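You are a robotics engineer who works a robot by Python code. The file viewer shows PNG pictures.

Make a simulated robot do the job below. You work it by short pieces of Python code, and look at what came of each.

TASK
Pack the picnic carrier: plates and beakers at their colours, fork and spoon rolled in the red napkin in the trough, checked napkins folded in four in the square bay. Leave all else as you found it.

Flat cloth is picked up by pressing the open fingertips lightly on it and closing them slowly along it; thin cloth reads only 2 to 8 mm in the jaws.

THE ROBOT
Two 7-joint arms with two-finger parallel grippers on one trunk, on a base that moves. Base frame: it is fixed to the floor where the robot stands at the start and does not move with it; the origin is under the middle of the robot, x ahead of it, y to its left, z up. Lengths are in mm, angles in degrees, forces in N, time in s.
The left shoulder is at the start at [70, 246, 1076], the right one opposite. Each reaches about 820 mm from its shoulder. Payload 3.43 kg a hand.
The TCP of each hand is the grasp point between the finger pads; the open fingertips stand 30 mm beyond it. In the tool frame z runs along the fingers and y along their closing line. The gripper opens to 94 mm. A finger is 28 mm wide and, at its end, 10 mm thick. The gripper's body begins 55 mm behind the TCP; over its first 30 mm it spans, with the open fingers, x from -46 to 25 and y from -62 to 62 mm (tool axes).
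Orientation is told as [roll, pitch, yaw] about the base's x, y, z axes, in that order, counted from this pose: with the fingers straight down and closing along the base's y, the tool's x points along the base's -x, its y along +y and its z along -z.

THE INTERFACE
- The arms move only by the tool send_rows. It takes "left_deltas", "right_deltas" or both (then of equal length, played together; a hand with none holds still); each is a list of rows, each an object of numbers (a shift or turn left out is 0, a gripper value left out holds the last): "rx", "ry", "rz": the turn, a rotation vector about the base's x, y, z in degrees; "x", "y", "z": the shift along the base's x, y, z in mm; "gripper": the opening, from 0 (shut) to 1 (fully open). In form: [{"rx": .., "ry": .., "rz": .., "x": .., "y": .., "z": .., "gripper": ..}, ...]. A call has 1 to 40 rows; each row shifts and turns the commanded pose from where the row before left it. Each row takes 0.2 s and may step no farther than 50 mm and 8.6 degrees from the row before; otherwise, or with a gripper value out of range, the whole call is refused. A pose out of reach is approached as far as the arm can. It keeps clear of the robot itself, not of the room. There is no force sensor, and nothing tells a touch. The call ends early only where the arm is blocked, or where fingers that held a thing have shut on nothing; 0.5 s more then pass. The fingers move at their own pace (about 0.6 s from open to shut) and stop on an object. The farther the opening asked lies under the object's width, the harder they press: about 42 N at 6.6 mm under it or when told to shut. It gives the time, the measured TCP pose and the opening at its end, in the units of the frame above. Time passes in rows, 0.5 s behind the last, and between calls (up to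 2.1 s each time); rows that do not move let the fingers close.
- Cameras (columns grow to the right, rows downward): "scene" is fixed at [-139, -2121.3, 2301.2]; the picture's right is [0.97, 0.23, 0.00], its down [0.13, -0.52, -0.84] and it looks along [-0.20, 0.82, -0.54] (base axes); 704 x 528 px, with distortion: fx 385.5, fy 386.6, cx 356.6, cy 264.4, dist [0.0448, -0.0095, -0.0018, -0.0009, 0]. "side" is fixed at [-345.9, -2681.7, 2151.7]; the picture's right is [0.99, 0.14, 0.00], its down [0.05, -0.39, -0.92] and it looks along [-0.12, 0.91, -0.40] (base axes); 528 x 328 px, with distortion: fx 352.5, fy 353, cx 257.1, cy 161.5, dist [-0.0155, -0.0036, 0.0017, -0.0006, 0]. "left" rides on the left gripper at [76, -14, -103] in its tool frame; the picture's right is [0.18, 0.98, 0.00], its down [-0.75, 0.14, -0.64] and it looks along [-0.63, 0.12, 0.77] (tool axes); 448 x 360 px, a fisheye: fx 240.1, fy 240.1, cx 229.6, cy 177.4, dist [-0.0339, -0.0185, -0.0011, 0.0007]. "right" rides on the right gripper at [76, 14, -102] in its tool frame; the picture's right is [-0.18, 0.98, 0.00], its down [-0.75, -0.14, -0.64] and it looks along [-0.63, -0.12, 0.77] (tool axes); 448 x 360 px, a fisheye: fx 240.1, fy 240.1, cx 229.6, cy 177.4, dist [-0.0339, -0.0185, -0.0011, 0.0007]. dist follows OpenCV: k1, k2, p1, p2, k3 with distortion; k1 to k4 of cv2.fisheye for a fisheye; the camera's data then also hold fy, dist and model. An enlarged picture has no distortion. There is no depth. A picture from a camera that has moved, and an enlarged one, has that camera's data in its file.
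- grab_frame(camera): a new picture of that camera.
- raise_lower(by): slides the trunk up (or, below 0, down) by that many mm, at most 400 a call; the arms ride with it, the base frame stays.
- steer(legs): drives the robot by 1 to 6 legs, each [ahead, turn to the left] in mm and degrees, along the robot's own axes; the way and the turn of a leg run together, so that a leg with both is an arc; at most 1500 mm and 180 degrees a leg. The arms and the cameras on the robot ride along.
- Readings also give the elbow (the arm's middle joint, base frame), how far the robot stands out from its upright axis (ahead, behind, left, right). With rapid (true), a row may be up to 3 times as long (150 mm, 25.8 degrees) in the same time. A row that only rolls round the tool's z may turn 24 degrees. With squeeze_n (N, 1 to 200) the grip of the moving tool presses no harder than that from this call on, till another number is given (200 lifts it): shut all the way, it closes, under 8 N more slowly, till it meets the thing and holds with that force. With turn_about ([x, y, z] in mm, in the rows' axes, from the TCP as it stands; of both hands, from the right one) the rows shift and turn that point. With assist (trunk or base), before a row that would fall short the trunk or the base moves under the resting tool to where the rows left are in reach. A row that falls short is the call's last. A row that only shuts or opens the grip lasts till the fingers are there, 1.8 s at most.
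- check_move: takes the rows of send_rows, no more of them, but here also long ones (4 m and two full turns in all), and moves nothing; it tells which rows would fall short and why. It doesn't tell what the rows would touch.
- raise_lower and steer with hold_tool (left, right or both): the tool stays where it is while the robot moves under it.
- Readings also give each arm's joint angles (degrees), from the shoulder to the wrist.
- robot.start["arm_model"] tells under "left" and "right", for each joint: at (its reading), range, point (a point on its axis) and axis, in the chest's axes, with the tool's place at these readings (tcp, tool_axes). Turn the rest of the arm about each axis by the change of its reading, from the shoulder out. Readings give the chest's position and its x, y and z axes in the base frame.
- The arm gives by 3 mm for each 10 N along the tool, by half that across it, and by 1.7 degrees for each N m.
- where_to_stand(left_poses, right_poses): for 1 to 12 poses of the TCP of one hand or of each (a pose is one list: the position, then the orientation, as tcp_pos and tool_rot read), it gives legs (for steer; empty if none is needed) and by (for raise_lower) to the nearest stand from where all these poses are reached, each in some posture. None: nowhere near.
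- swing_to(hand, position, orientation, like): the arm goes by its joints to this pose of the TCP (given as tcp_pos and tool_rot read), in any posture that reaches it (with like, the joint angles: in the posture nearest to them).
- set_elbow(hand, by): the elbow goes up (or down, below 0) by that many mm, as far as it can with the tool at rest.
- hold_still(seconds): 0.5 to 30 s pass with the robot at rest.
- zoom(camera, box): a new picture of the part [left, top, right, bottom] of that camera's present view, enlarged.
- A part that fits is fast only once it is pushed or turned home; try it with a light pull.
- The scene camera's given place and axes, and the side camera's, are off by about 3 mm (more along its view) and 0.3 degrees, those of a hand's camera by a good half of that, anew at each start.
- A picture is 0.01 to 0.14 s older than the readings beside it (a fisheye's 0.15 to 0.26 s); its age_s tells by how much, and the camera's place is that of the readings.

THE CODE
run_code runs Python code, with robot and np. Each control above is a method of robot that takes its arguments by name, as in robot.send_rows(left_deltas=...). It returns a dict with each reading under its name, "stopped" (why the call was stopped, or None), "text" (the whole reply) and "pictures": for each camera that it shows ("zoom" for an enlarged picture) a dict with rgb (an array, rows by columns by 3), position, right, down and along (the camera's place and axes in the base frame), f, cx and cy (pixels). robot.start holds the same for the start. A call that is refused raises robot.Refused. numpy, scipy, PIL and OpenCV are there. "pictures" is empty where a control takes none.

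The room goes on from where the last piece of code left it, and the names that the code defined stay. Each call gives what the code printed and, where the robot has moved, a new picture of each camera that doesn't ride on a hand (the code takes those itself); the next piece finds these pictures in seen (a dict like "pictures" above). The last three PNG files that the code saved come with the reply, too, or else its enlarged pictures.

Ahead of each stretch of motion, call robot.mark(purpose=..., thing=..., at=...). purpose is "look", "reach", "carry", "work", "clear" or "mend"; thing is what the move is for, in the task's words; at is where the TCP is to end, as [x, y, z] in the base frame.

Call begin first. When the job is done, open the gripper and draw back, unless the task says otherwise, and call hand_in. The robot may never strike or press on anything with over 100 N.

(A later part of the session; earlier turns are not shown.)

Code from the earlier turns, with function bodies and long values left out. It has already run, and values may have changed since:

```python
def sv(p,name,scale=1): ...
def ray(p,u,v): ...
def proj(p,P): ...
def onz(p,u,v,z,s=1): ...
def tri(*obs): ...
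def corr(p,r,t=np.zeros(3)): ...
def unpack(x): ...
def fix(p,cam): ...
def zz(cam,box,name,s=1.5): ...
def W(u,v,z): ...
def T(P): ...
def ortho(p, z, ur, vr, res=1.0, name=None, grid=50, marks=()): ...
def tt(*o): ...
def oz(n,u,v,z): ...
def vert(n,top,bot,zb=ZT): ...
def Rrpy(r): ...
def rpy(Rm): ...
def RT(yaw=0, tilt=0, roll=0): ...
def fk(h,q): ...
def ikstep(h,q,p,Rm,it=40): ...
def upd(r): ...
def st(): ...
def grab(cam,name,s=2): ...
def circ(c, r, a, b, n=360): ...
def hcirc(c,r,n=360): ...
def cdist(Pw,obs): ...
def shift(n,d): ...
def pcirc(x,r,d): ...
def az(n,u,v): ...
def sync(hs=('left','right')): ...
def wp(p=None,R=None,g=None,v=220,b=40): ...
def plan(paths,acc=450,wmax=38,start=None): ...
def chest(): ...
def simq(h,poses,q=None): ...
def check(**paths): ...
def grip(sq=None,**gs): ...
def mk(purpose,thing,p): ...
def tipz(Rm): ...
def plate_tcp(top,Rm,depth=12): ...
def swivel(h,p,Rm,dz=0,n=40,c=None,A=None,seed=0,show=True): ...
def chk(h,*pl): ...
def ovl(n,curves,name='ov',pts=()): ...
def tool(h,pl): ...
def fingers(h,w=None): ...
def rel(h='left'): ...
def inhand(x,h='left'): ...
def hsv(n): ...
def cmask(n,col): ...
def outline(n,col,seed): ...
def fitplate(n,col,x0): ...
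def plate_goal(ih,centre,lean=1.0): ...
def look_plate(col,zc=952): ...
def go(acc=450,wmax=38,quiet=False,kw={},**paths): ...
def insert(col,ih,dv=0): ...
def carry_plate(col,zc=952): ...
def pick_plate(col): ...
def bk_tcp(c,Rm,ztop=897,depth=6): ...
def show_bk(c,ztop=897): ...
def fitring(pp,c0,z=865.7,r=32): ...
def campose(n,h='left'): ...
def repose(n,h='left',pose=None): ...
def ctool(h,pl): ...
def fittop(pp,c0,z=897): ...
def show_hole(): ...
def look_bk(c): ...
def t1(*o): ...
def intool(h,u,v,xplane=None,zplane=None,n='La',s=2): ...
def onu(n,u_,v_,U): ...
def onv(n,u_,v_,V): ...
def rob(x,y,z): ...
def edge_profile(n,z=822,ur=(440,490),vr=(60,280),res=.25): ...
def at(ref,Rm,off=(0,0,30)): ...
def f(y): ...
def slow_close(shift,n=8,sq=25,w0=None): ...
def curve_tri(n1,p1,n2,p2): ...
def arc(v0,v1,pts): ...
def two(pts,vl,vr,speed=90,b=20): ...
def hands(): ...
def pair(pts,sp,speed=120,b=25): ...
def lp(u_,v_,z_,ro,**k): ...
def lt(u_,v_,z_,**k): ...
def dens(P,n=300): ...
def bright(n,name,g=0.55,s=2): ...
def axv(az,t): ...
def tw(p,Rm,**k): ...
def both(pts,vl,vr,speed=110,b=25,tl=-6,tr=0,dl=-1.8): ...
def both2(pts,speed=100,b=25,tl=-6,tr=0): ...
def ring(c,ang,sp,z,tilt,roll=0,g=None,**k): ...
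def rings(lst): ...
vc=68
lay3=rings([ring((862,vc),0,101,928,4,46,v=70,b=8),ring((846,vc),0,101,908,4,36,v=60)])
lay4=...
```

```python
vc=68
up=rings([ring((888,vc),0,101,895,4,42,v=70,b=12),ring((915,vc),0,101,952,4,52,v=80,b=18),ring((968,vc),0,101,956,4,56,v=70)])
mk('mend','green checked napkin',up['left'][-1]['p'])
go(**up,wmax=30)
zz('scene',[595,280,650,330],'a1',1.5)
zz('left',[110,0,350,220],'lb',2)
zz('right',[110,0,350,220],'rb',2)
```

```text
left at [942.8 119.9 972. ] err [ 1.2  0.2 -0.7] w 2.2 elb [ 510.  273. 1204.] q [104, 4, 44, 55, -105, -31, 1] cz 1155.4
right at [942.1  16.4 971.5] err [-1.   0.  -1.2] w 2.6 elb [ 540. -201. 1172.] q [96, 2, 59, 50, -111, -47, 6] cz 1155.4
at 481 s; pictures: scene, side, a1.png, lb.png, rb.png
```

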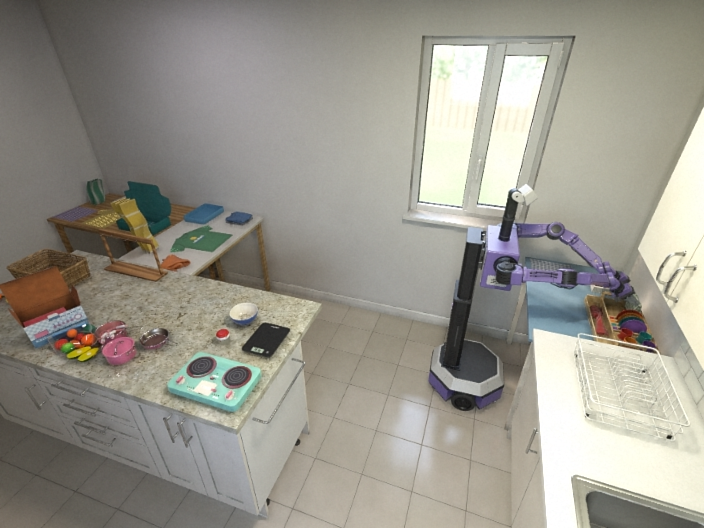

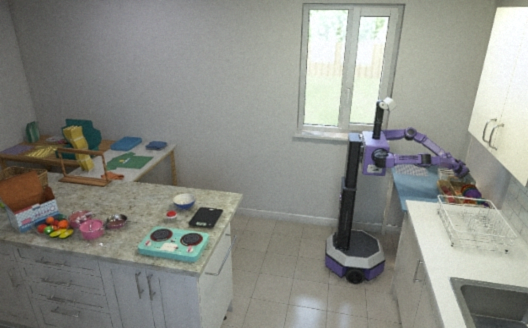

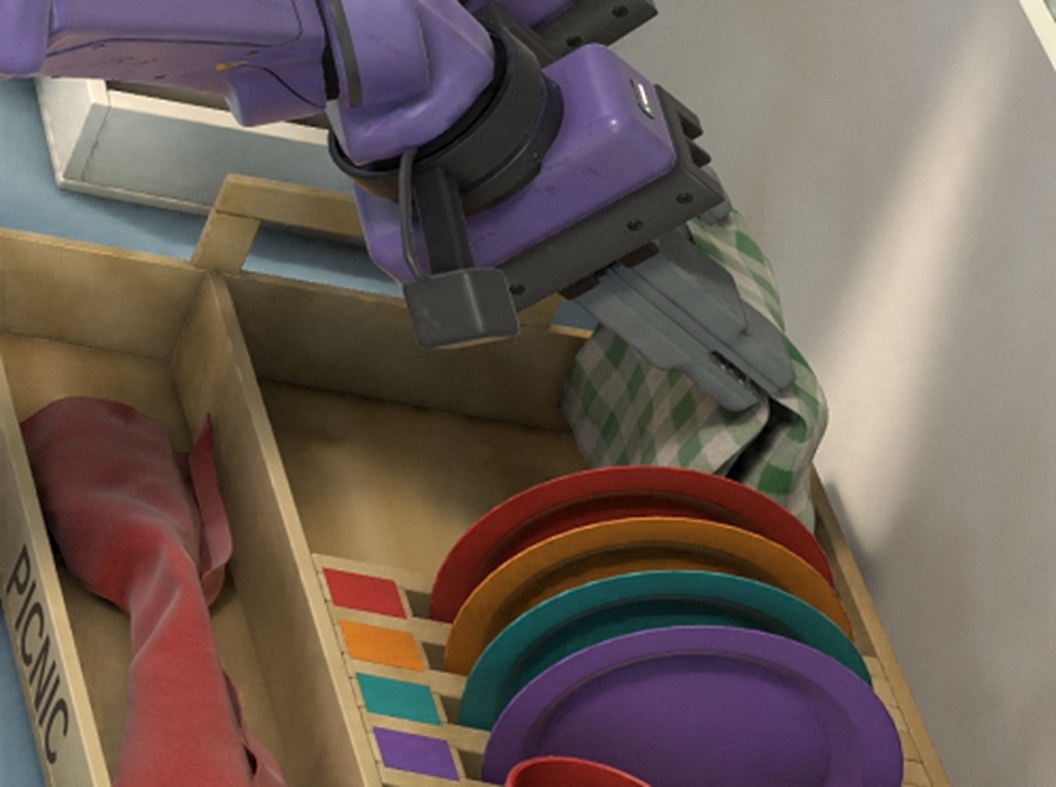

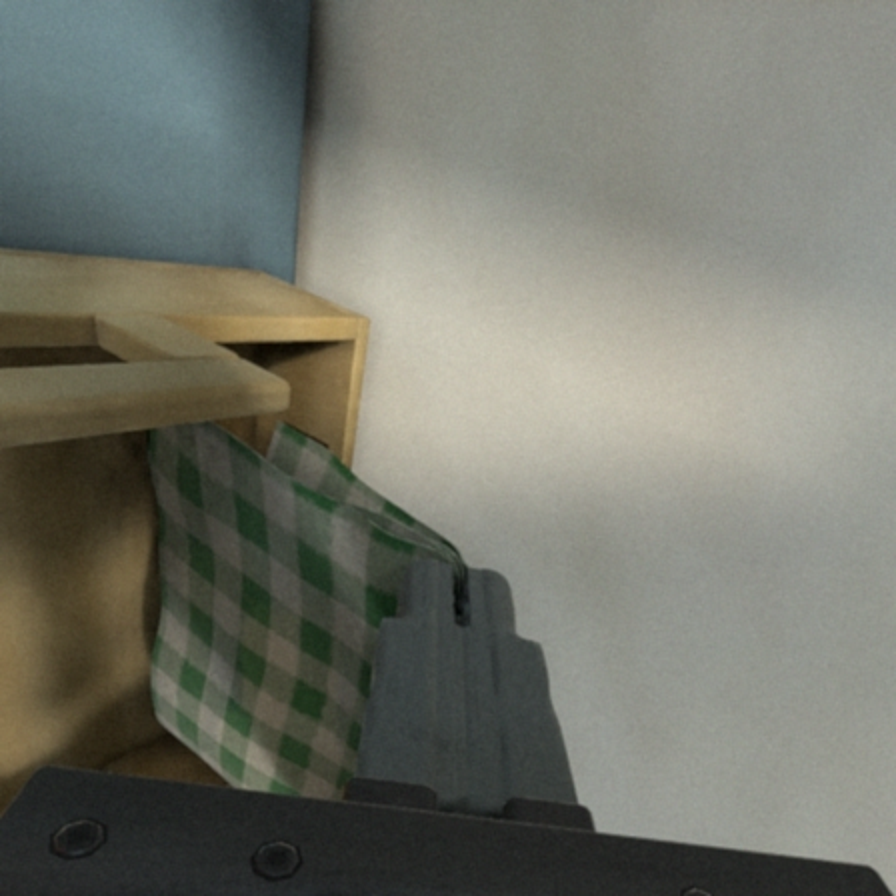

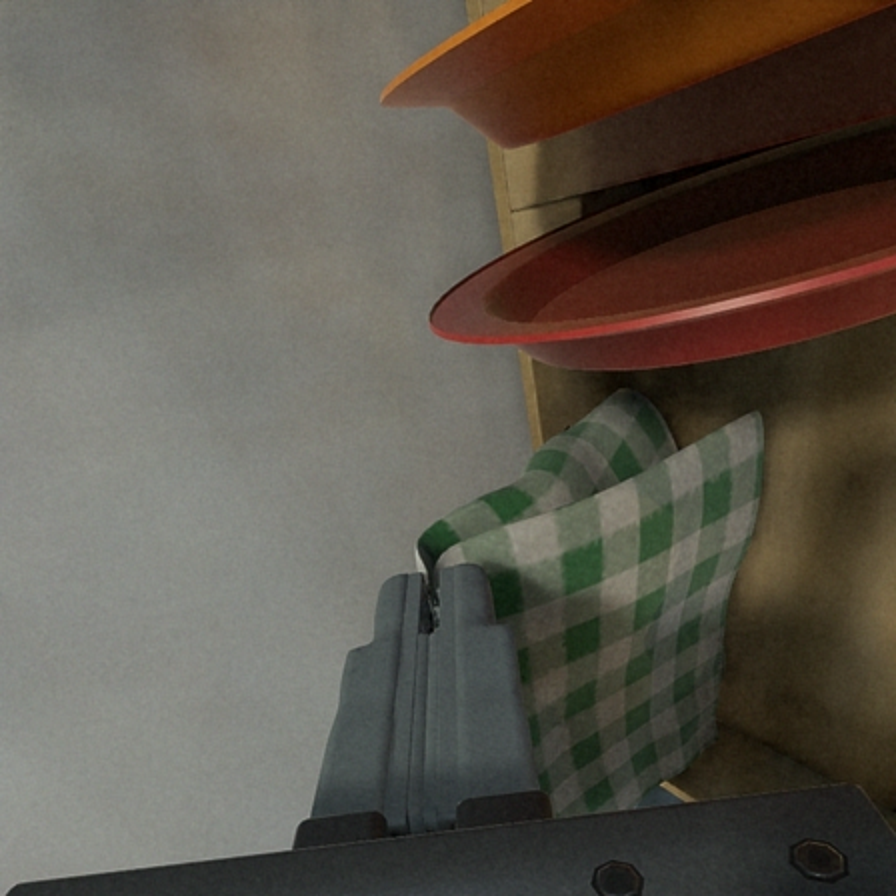

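```python
print('near tube',tt(('rb',758,411),('lb',156,716)),'open',tt(('rb',716,738),('a1',560,408)))
print('far tube',[onv('rb',626,387,v) for v in (0,5,10)],'far open',[onv('lb',281,423,v) for v in (125,130,135)])
for p in ((590,497),(650,465),(700,440)): print([onv('rb',*p,v) for v in (5,)])
```

```text
near tube (array([961.,   8., 841.]), [1.5, 1.5]) open (array([954., 125., 860.]), [1.0, 1.0])
far tube [array([1002.5,    0. ,  852.4]), array([1014.7,    5. ,  839.7]), array([1027. ,   10. ,  826.9])] far open [array([1013. ,  125. ,  849.6]), array([1002.3,  130. ,  860.3]), array([991.6, 135. , 871. ])]
[array([962.7,   5. , 908.2])]
[array([961.5,   5. , 887.5])]
[array([959.7,   5. , 870.1])]
at 481 s; pictures: none, as the robot has not moved
```

```python
vc=69
lay=rings([ring((992,vc),0,101,951,4,58,v=90,b=3),ring((968,vc),0,101,943,4,54,v=140,b=8),ring((945,vc),0,101,932,4,49,v=140,b=8),ring((924,vc),0,101,917,4,44,v=130,b=8),ring((902,vc),0,101,896,4,38,v=110,b=8),ring((880,vc),0,101,870,4,32,v=70)])
check(**lay)
mk('carry','green checked napkin',lay['left'][-1]['p'])
go(**lay,wmax=35)
zz('scene',[595,280,650,330],'a1',1.5)
zz('left',[110,20,380,260],'lb',2)
zz('right',[80,20,350,260],'rb',2)
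```

```text
left rows 9 qmin [  99.    1.   44.   45. -106.  -45.  -20.] qmax [104.  11.  50.  64. -76. -28.   1.] err 0.1 elbow v 257.0 304.0 z 1179.0
right rows 9 qmin [  92.   -4.   59.   37. -111.  -59.   -7.] qmax [ 96.   7.  65.  58. -87. -43.   4.] err 0.1 elbow v -225.0 -174.0 z 1149.0
every row is in reach
left at [863.8 121.1 894.5] err [ 1.2 -0.2 -0.9] w 1.9 elb [ 508.  303. 1193.] q [101, 10, 50, 64, -77, -44, -20] cz 1155.3
right at [863.7  17.  894.4] err [-0.4  0.3 -1. ] w 2.6 elb [ 542. -225. 1159.] q [93, 7, 64, 58, -87, -59, -6] cz 1155.3
at 484 s; pictures: scene, side, a1.png, lb.png, rb.png
```

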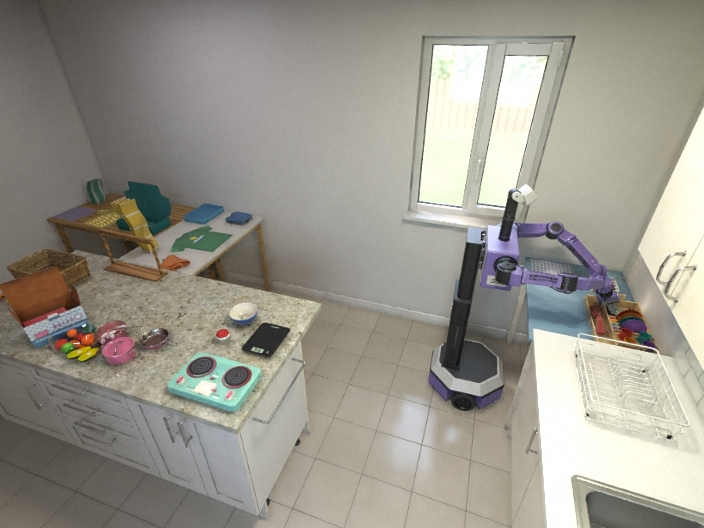

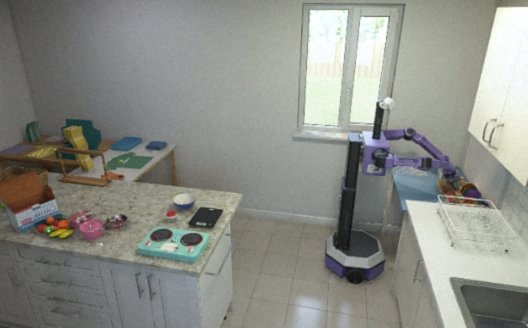

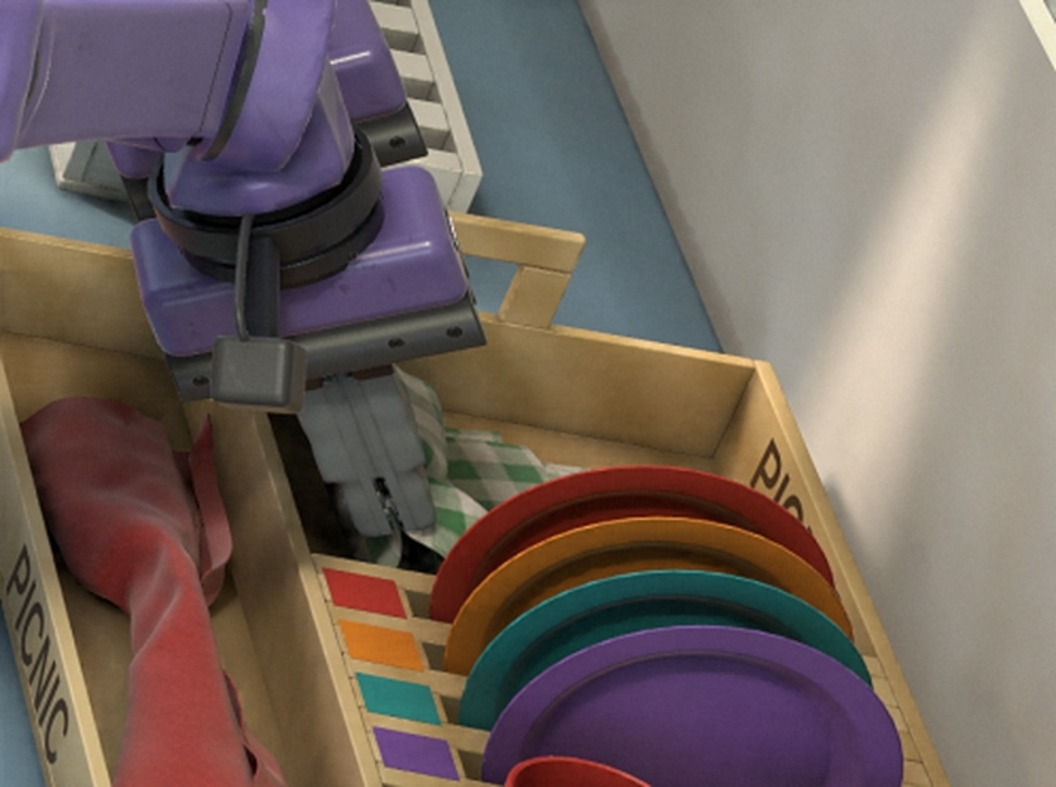

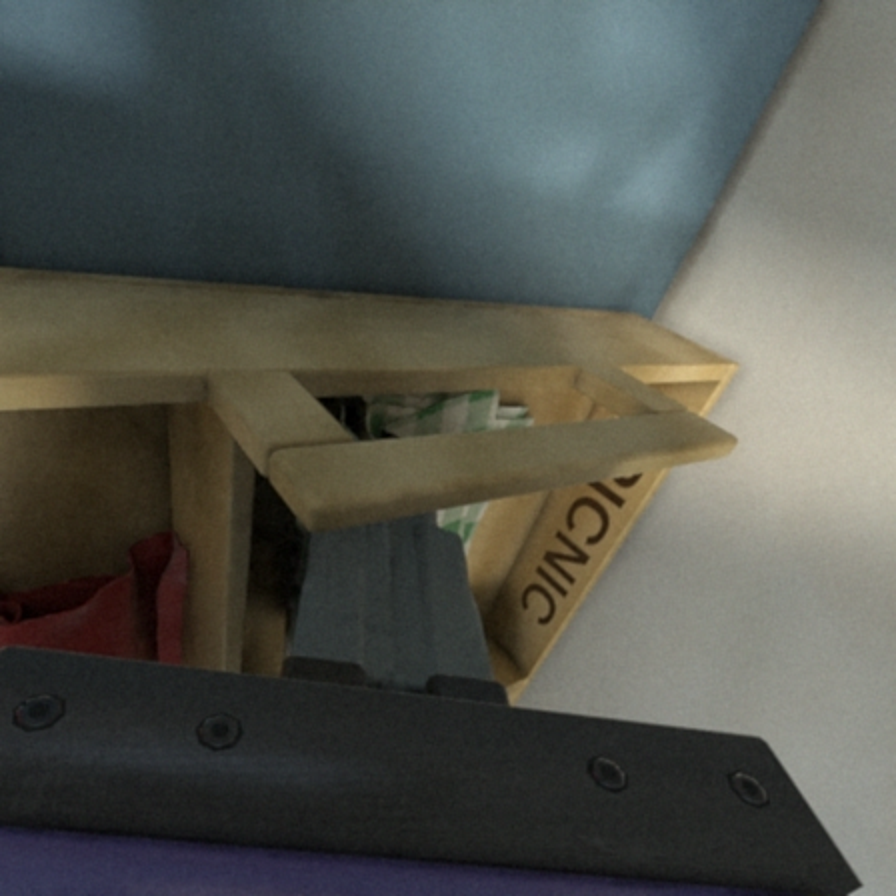

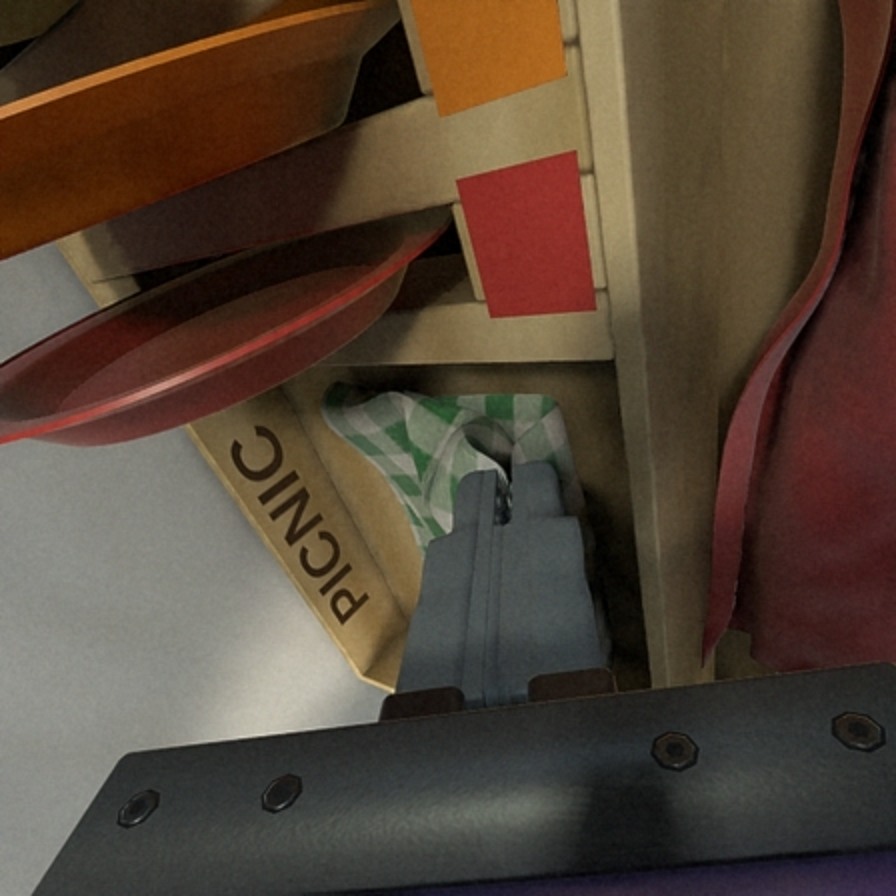

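```python
for p in ((500,391),(529,408),(533,420)): print('open corner',oz('lb',*p,835))
print('far tube end',oz('rb',330,390,840),oz('rb',330,390,850),'near belly',oz('rb',557,398,836),oz('rb',557,398,845),oz('rb',585,510,840))
zz('left',[195,105,285,195],'lc',2); bright('lc','b2',0.7)
zz('right',[170,100,280,200],'rb2',2); bright('rb2','b1',0.7)
zz('scene',[608,298,636,322],'a3',1.5)
```

```text
open corner [951.2 138.4 835. ]
open corner [970.7 131.2 835. ]
open corner [976.2 126.  835. ]
far tube end [978.3  -0.7 840. ] [964.2  -5.6 850. ] near belly [882.3   1.9 836. ] [876.5  -2.6 845. ] [876.9  38.1 840. ]
at 484 s; pictures: rb2.png, b1.png, a3.png
```

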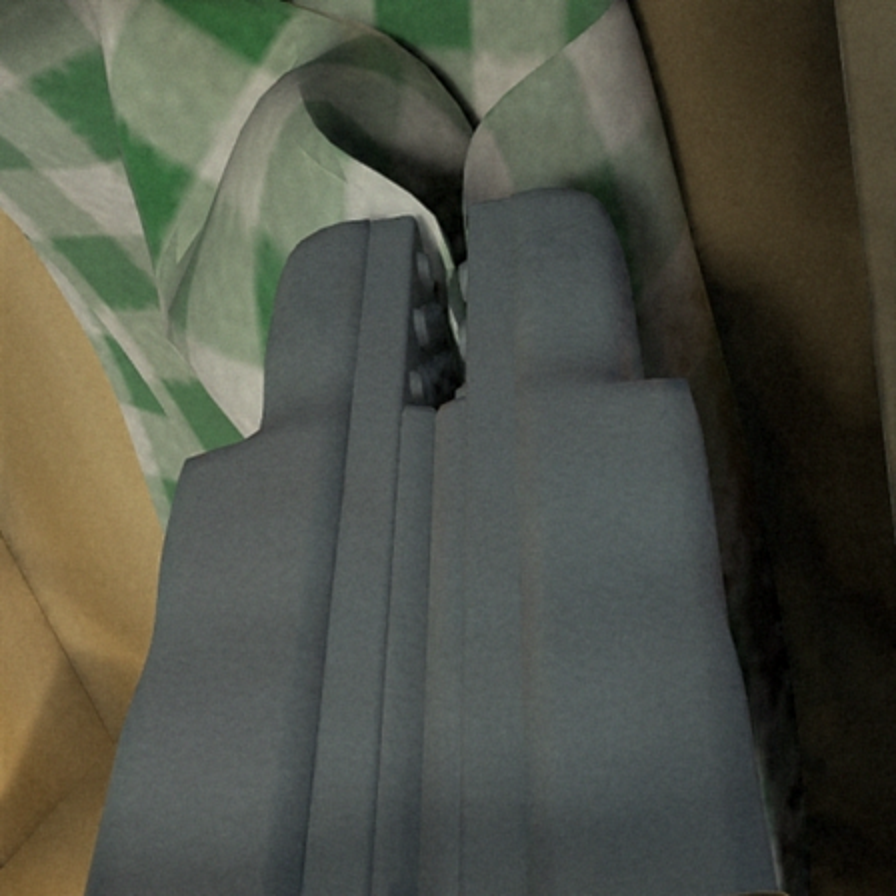

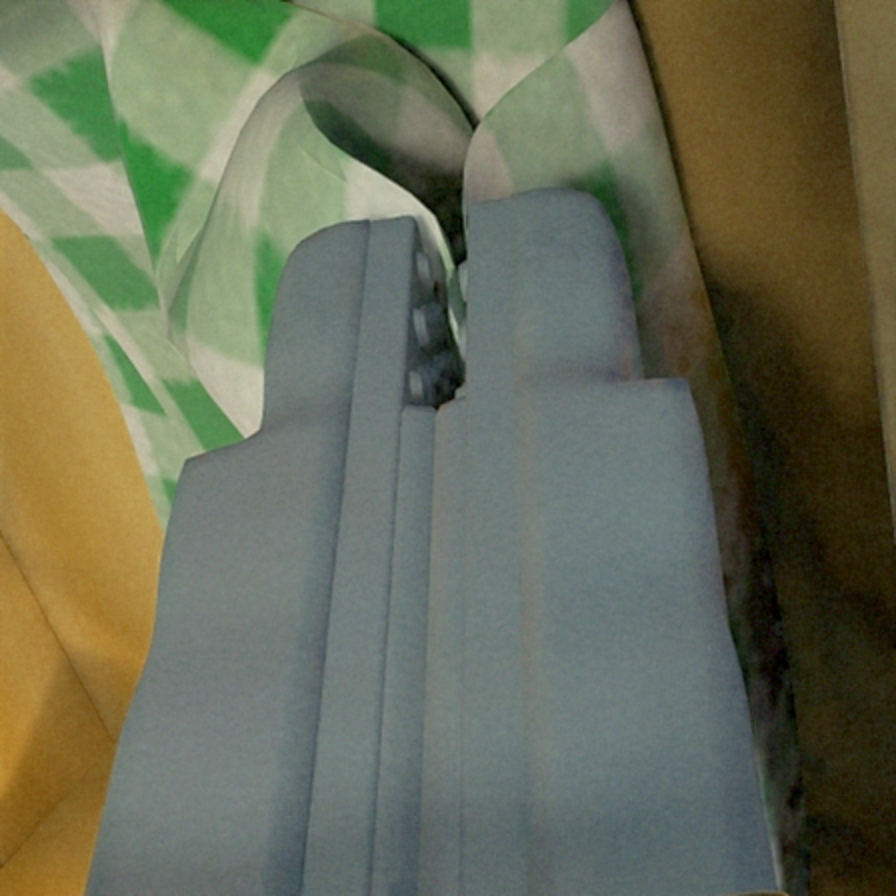

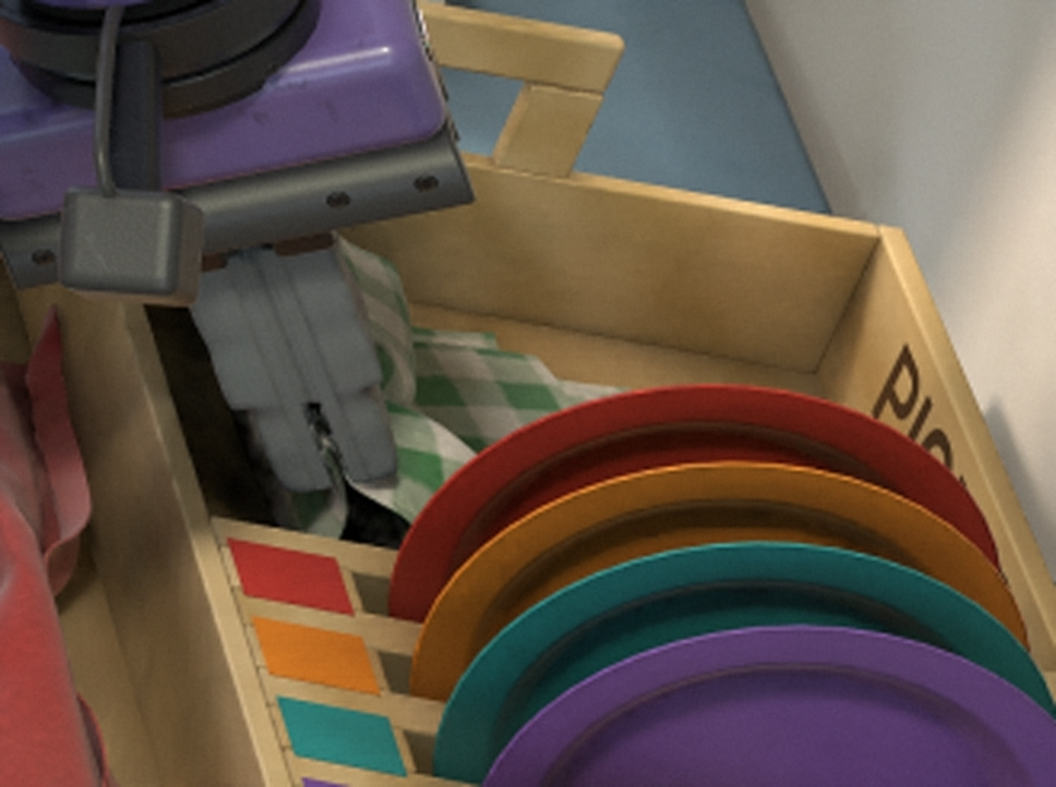

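```python
print('bottom corner',oz('a3',493,336,833),'top',oz('a3',530,355,838),oz('a3',560,380,838),oz('a3',620,388,835))
lay=rings([ring((866,vc),0,101,881,4,36,v=45,b=5),ring((848,vc),0,101,892,4,44,v=45)])
mk('carry','green checked napkin',lay['left'][-1]['p'])
go(**lay,wmax=35)
zz('scene',[600,292,636,322],'a3',1.5)
zz('left',[160,80,330,230],'lb',2)
zz('right',[140,80,310,230],'rb',2)
```

```text
bottom corner [944.1 140.4 833. ] top [948.3 127.2 838. ] [953.3 118.5 838. ] [968.5 124.5 835. ]
left at [826.8 121.3 912.3] err [ 1.1  0.3 -1.2] w 2.2 elb [ 495.  323. 1238.] q [111, 14, 43, 85, -110, -40, 17] cz 1156.4
right at [826.8  17.5 912.7] err [-0.4  0.5 -0.8] w 2.6 elb [ 539. -255. 1190.] q [100, 12, 59, 80, -109, -60, 22] cz 1156.4
at 486 s; pictures: scene, side, a3.png, lb.png, rb.png
```

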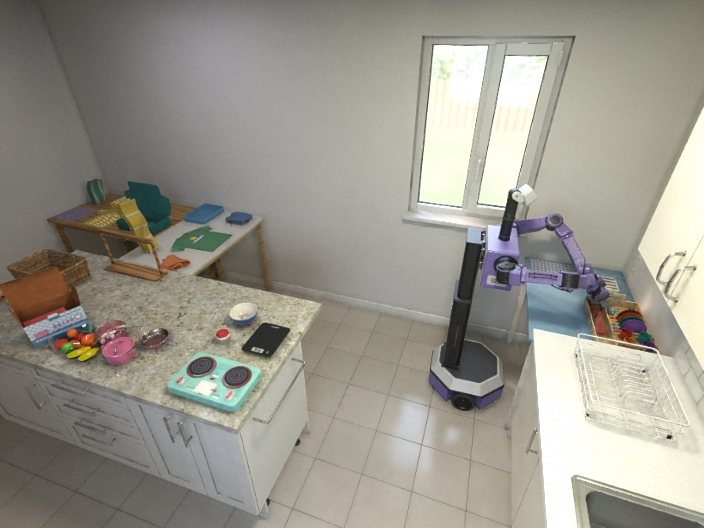

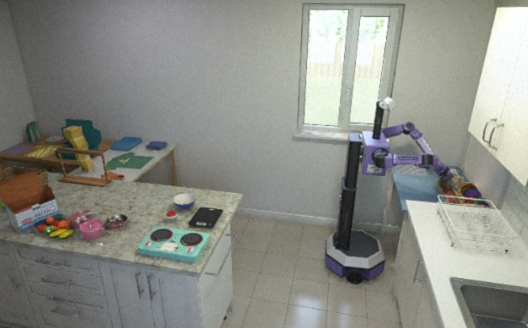

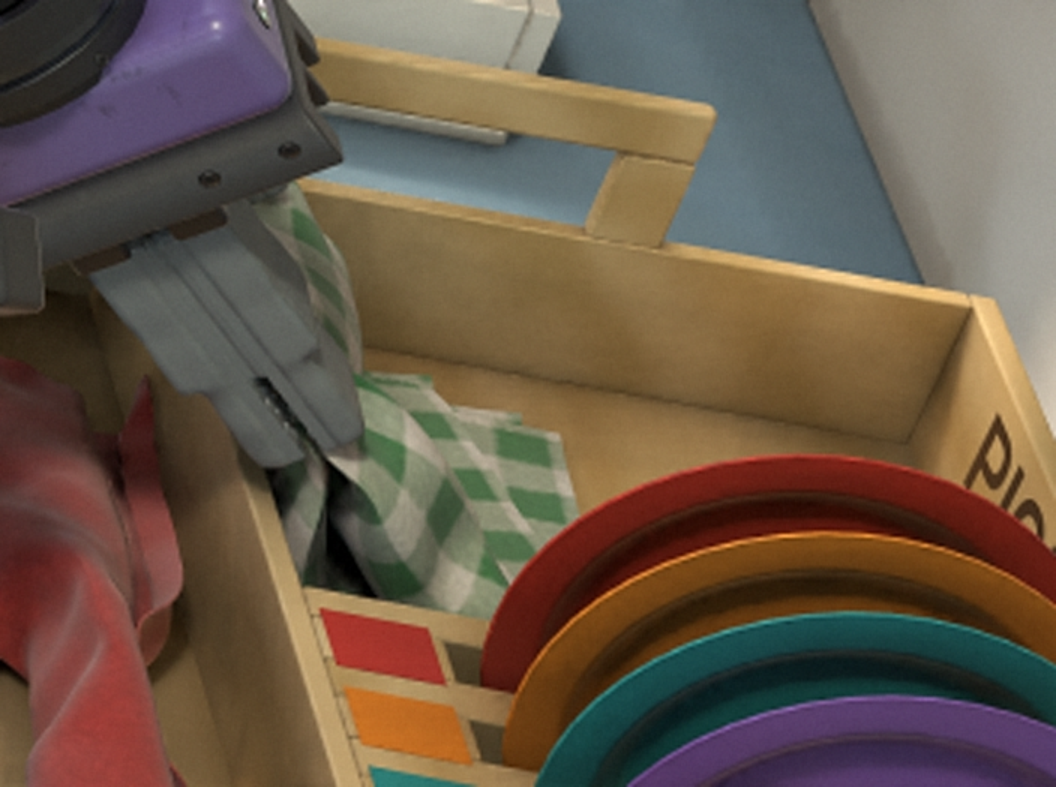

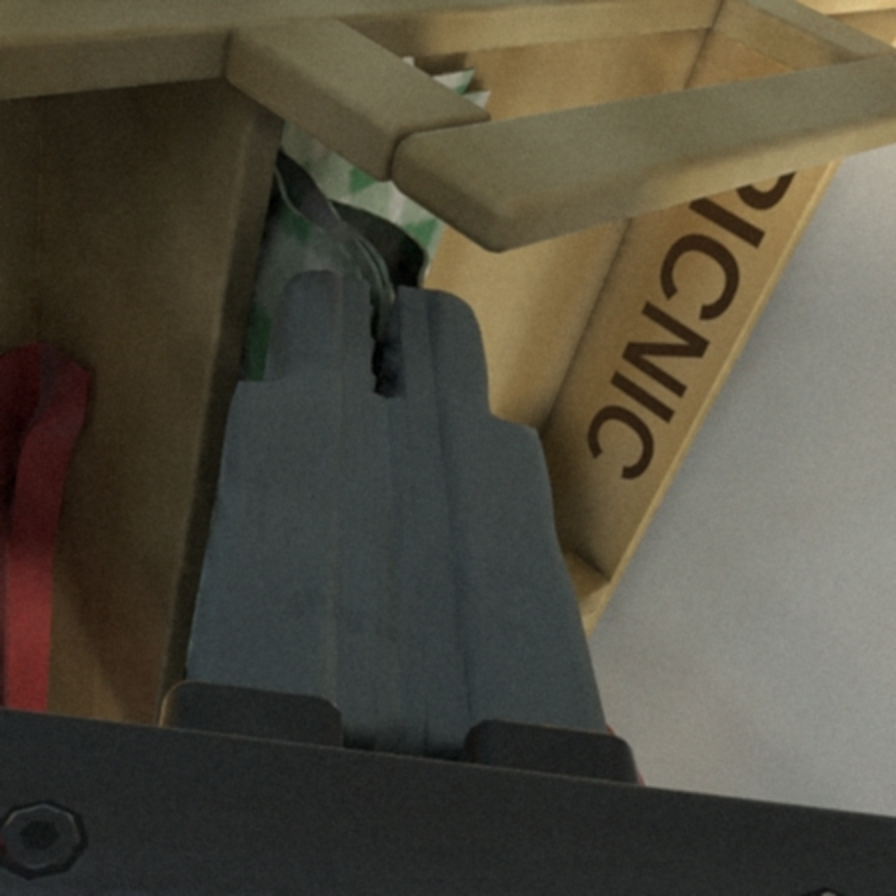

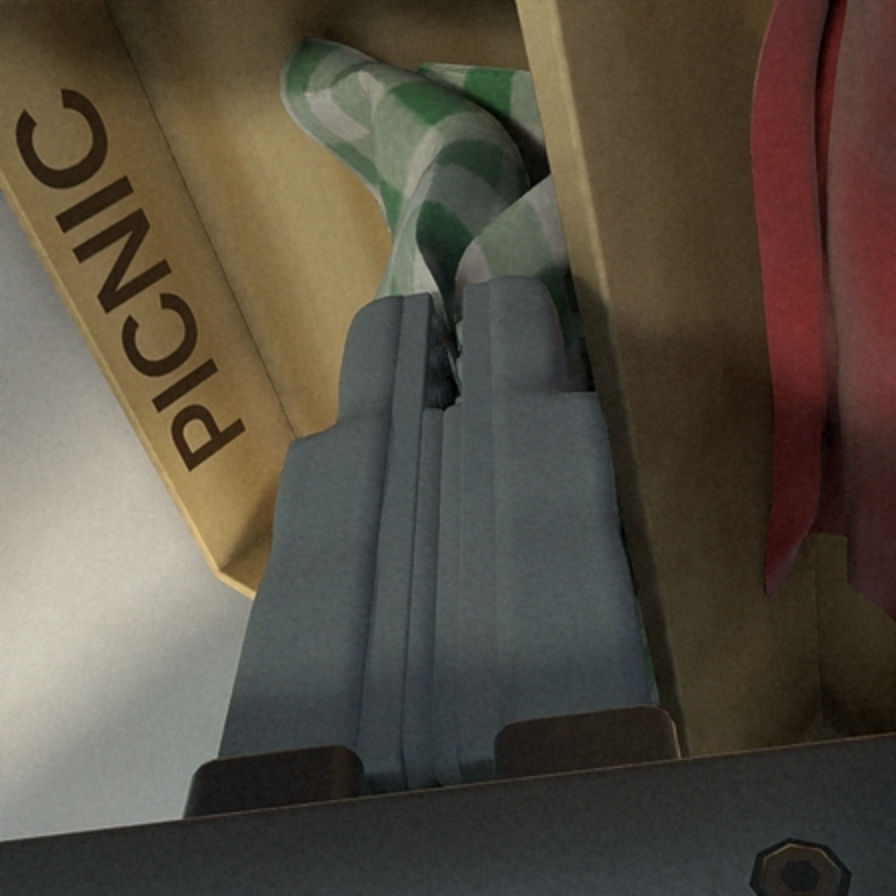

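```python
print([oz('a3',*p,834) for p in ((433,377),(520,415),(560,435))])
up=rings([ring((868,vc),0,101,960,4,50,v=110,b=25),ring((940,vc),0,101,1002,4,60,v=110,b=25),ring((1000,vc),0,101,1000,4,65,v=70)])
check(**up)
mk('mend','green checked napkin',up['left'][-1]['p'])
go(**up,wmax=30)
zz('scene',[610,280,660,325],'a1',1.5)
zz('left',[110,0,350,220],'lb',2)
zz('right',[110,0,350,220],'rb',2)
```

```text
[array([909.8, 139.4, 834. ]), array([927.4, 129.4, 834. ]), array([935.2, 123.7, 834. ])]
left rows 12 qmin [ 102.    2.   43.   49. -120.  -42.   10.] qmax [ 116.   15.   46.   87. -111.  -30.   18.] err 0.1 elbow v 264.0 328.0 z 1198.0
right rows 12 qmin [  95.   -2.   59.   41. -120.  -62.    9.] qmax [ 105.   13.   61.   81. -109.  -44.   22.] err 0.1 elbow v -259.0 -183.0 z 1167.0
every row is in reach
left at [ 972.1  120.5 1011.7] err [ 0.8  0.1 -0.9] w 1.9 elb [ 511.  262. 1199.] q [102, 2, 44, 48, -118, -29, 10] cz 1157.4
right at [ 972.1   17.7 1011.5] err [-0.7  0.1 -1.1] w 2.6 elb [ 537. -182. 1169.] q [95, -2, 59, 41, -120, -44, 10] cz 1157.4
at 490 s; pictures: scene, side, a1.png, lb.png, rb.png
```

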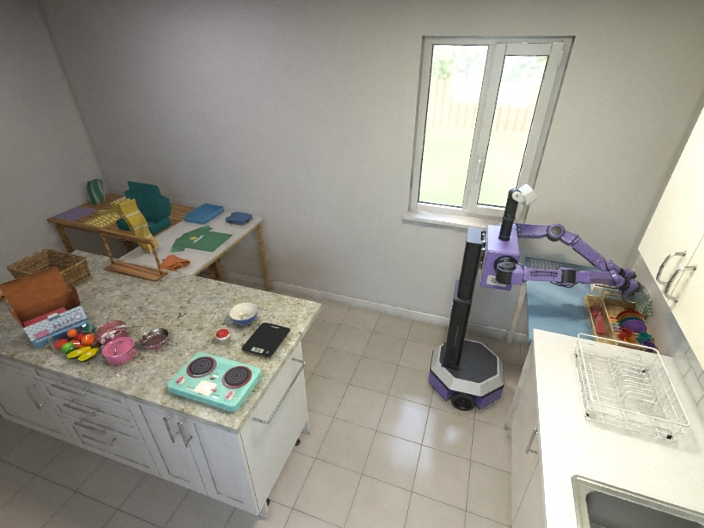

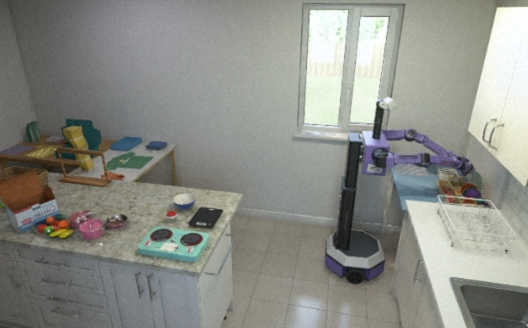

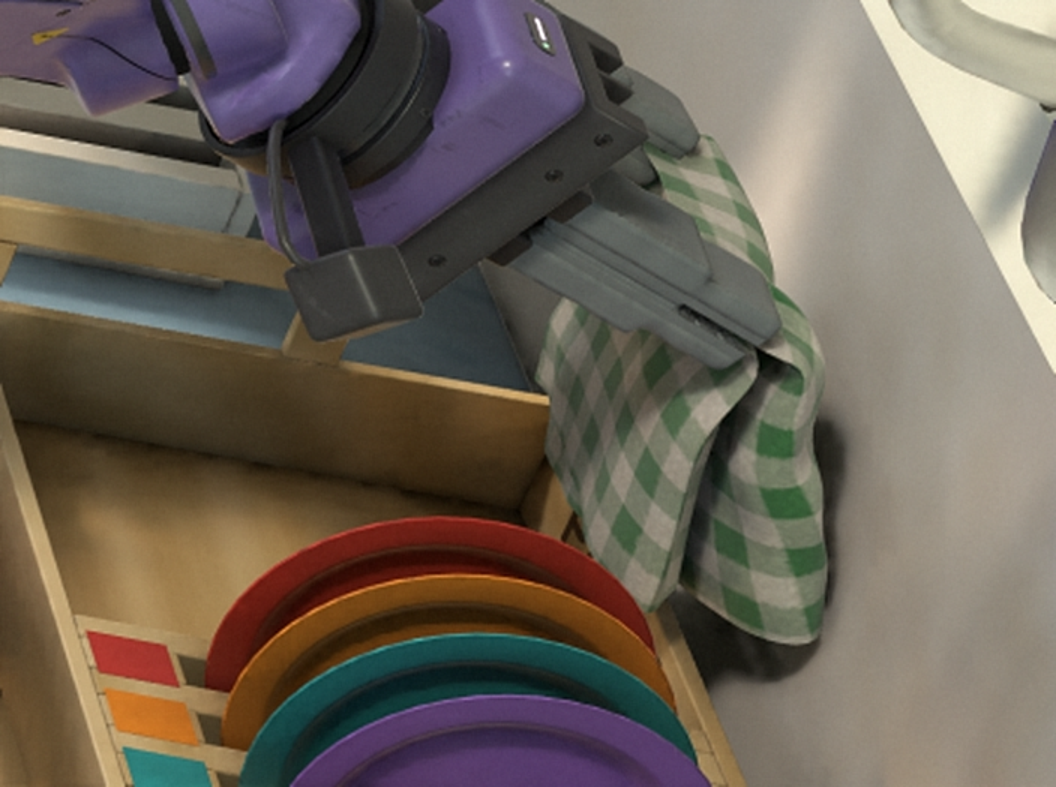

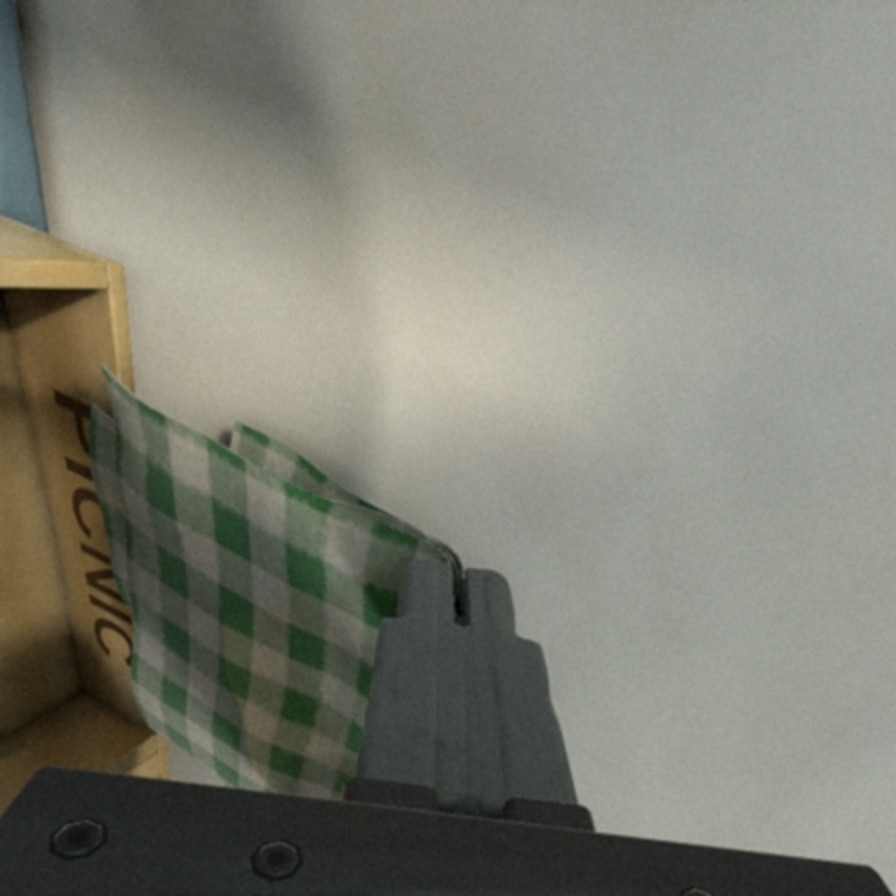

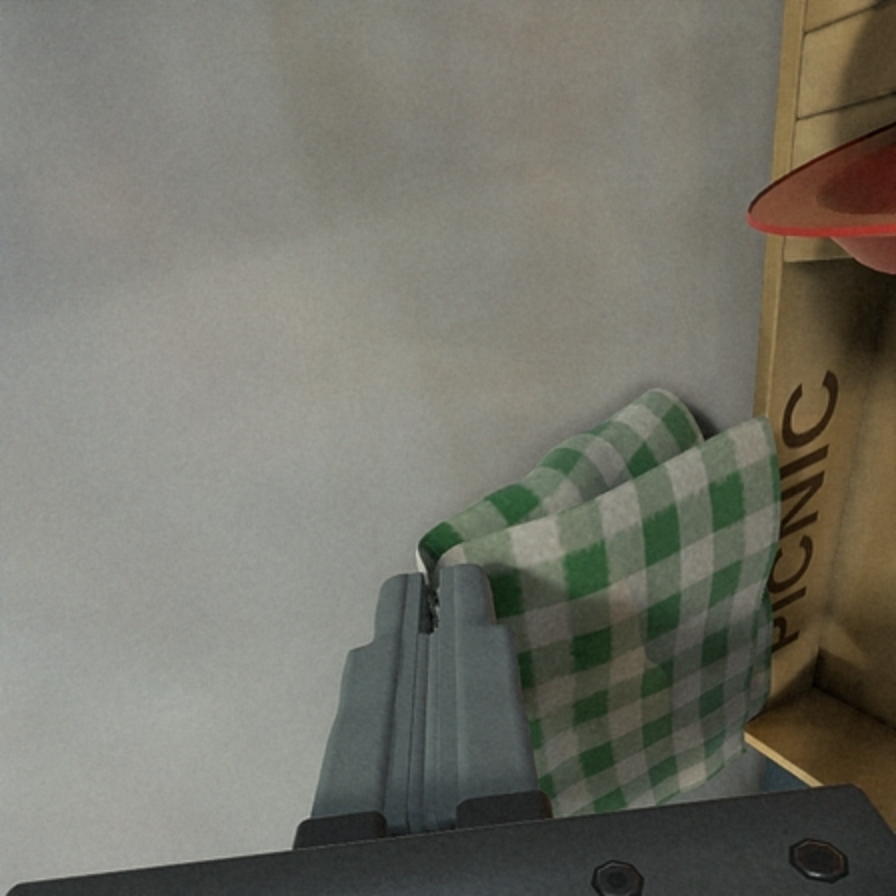

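```python
print('A2',tt(('lb',103,367),('a1',535,380)),tt(('lb',103,367),('rb',745,753)))
print('B3',tt(('lb',92,405),('rb',768,712)))
print('near tube',tt(('rb',766,417),('a1',650,610)),tt(('rb',766,417),('lb',150,730)))
print('far tube',tt(('rb',655,388),('a1',812,643)),'inner side',tt(('rb',704,438),('a1',683,590)))
print('A1',[onv('lb',238,423,v) for v in (125,130,135)])
print('rim inner/outer',oz('lb',109,288,875),oz('lb',127,288,875),oz('rb',769,350,875),oz('rb',757,350,875))
zz('left',[130,70,250,190],'lc',2); bright('lc','b2',0.7)
```

```text
A2 (array([1002.,  144.,  888.]), [0.3, 0.3]) (array([1002.,  144.,  888.]), [0.2, 0.2])
B3 (array([1005.,  130.,  876.]), [1.2, 1.2])
near tube (array([1002.,    6.,  897.]), [1.4, 1.4]) (array([1005.,    8.,  889.]), [1.3, 1.3])
far tube (array([1045.,    3.,  897.]), [1.4, 1.4]) inner side (array([1010.,    8.,  907.]), [1.0, 1.0])
A1 [array([1049. ,  125. ,  892.8]), array([1037.3,  130. ,  902.4]), array([1025.6,  135. ,  912. ])]
rim inner/outer [1017.5  158.3  875. ] [1023.5  158.4  875. ] [1020.8   -3.1  875. ] [1025.1   -2.9  875. ]
at 490 s; pictures: lc.png, b2.png
```

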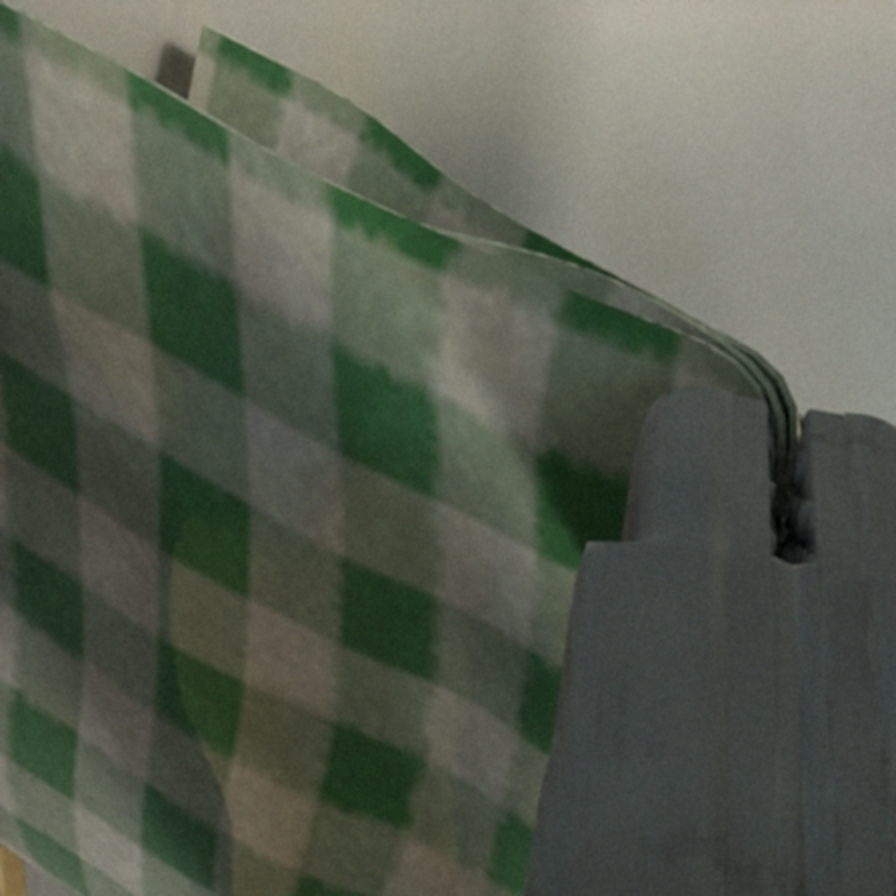

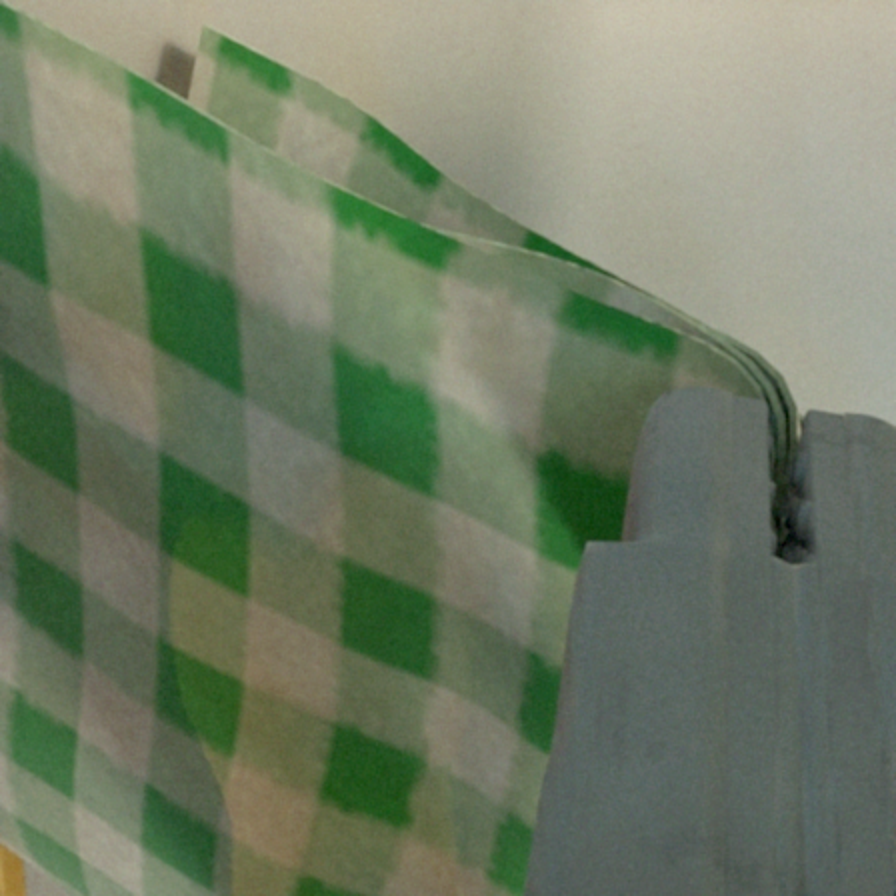

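```python
dn=rings([ring((1004,vc),0,101,980,4,65,v=50,b=8),ring((1004,vc),0,101,957,4,65,v=50)])
mk('carry','green checked napkin',dn['left'][-1]['p'])
go(**dn,wmax=30)
zz('scene',[610,280,660,325],'a1',1.5)
zz('left',[110,0,350,220],'lb',2)
zz('right',[110,0,350,220],'rb',2)
```

```text
left at [976.8 120.4 968.5] err [ 1.4 -0.  -1.1] w 1.9 elb [ 515.  248. 1166.] q [96, -1, 42, 41, -122, -26, 14] cz 1157.4
right at [976.7  17.7 968.2] err [-0.1  0.1 -1.4] w 2.6 elb [ 533. -164. 1139.] q [90, -6, 56, 33, -122, -39, 10] cz 1157.4
at 492 s; pictures: scene, side, a1.png, lb.png, rb.png
```

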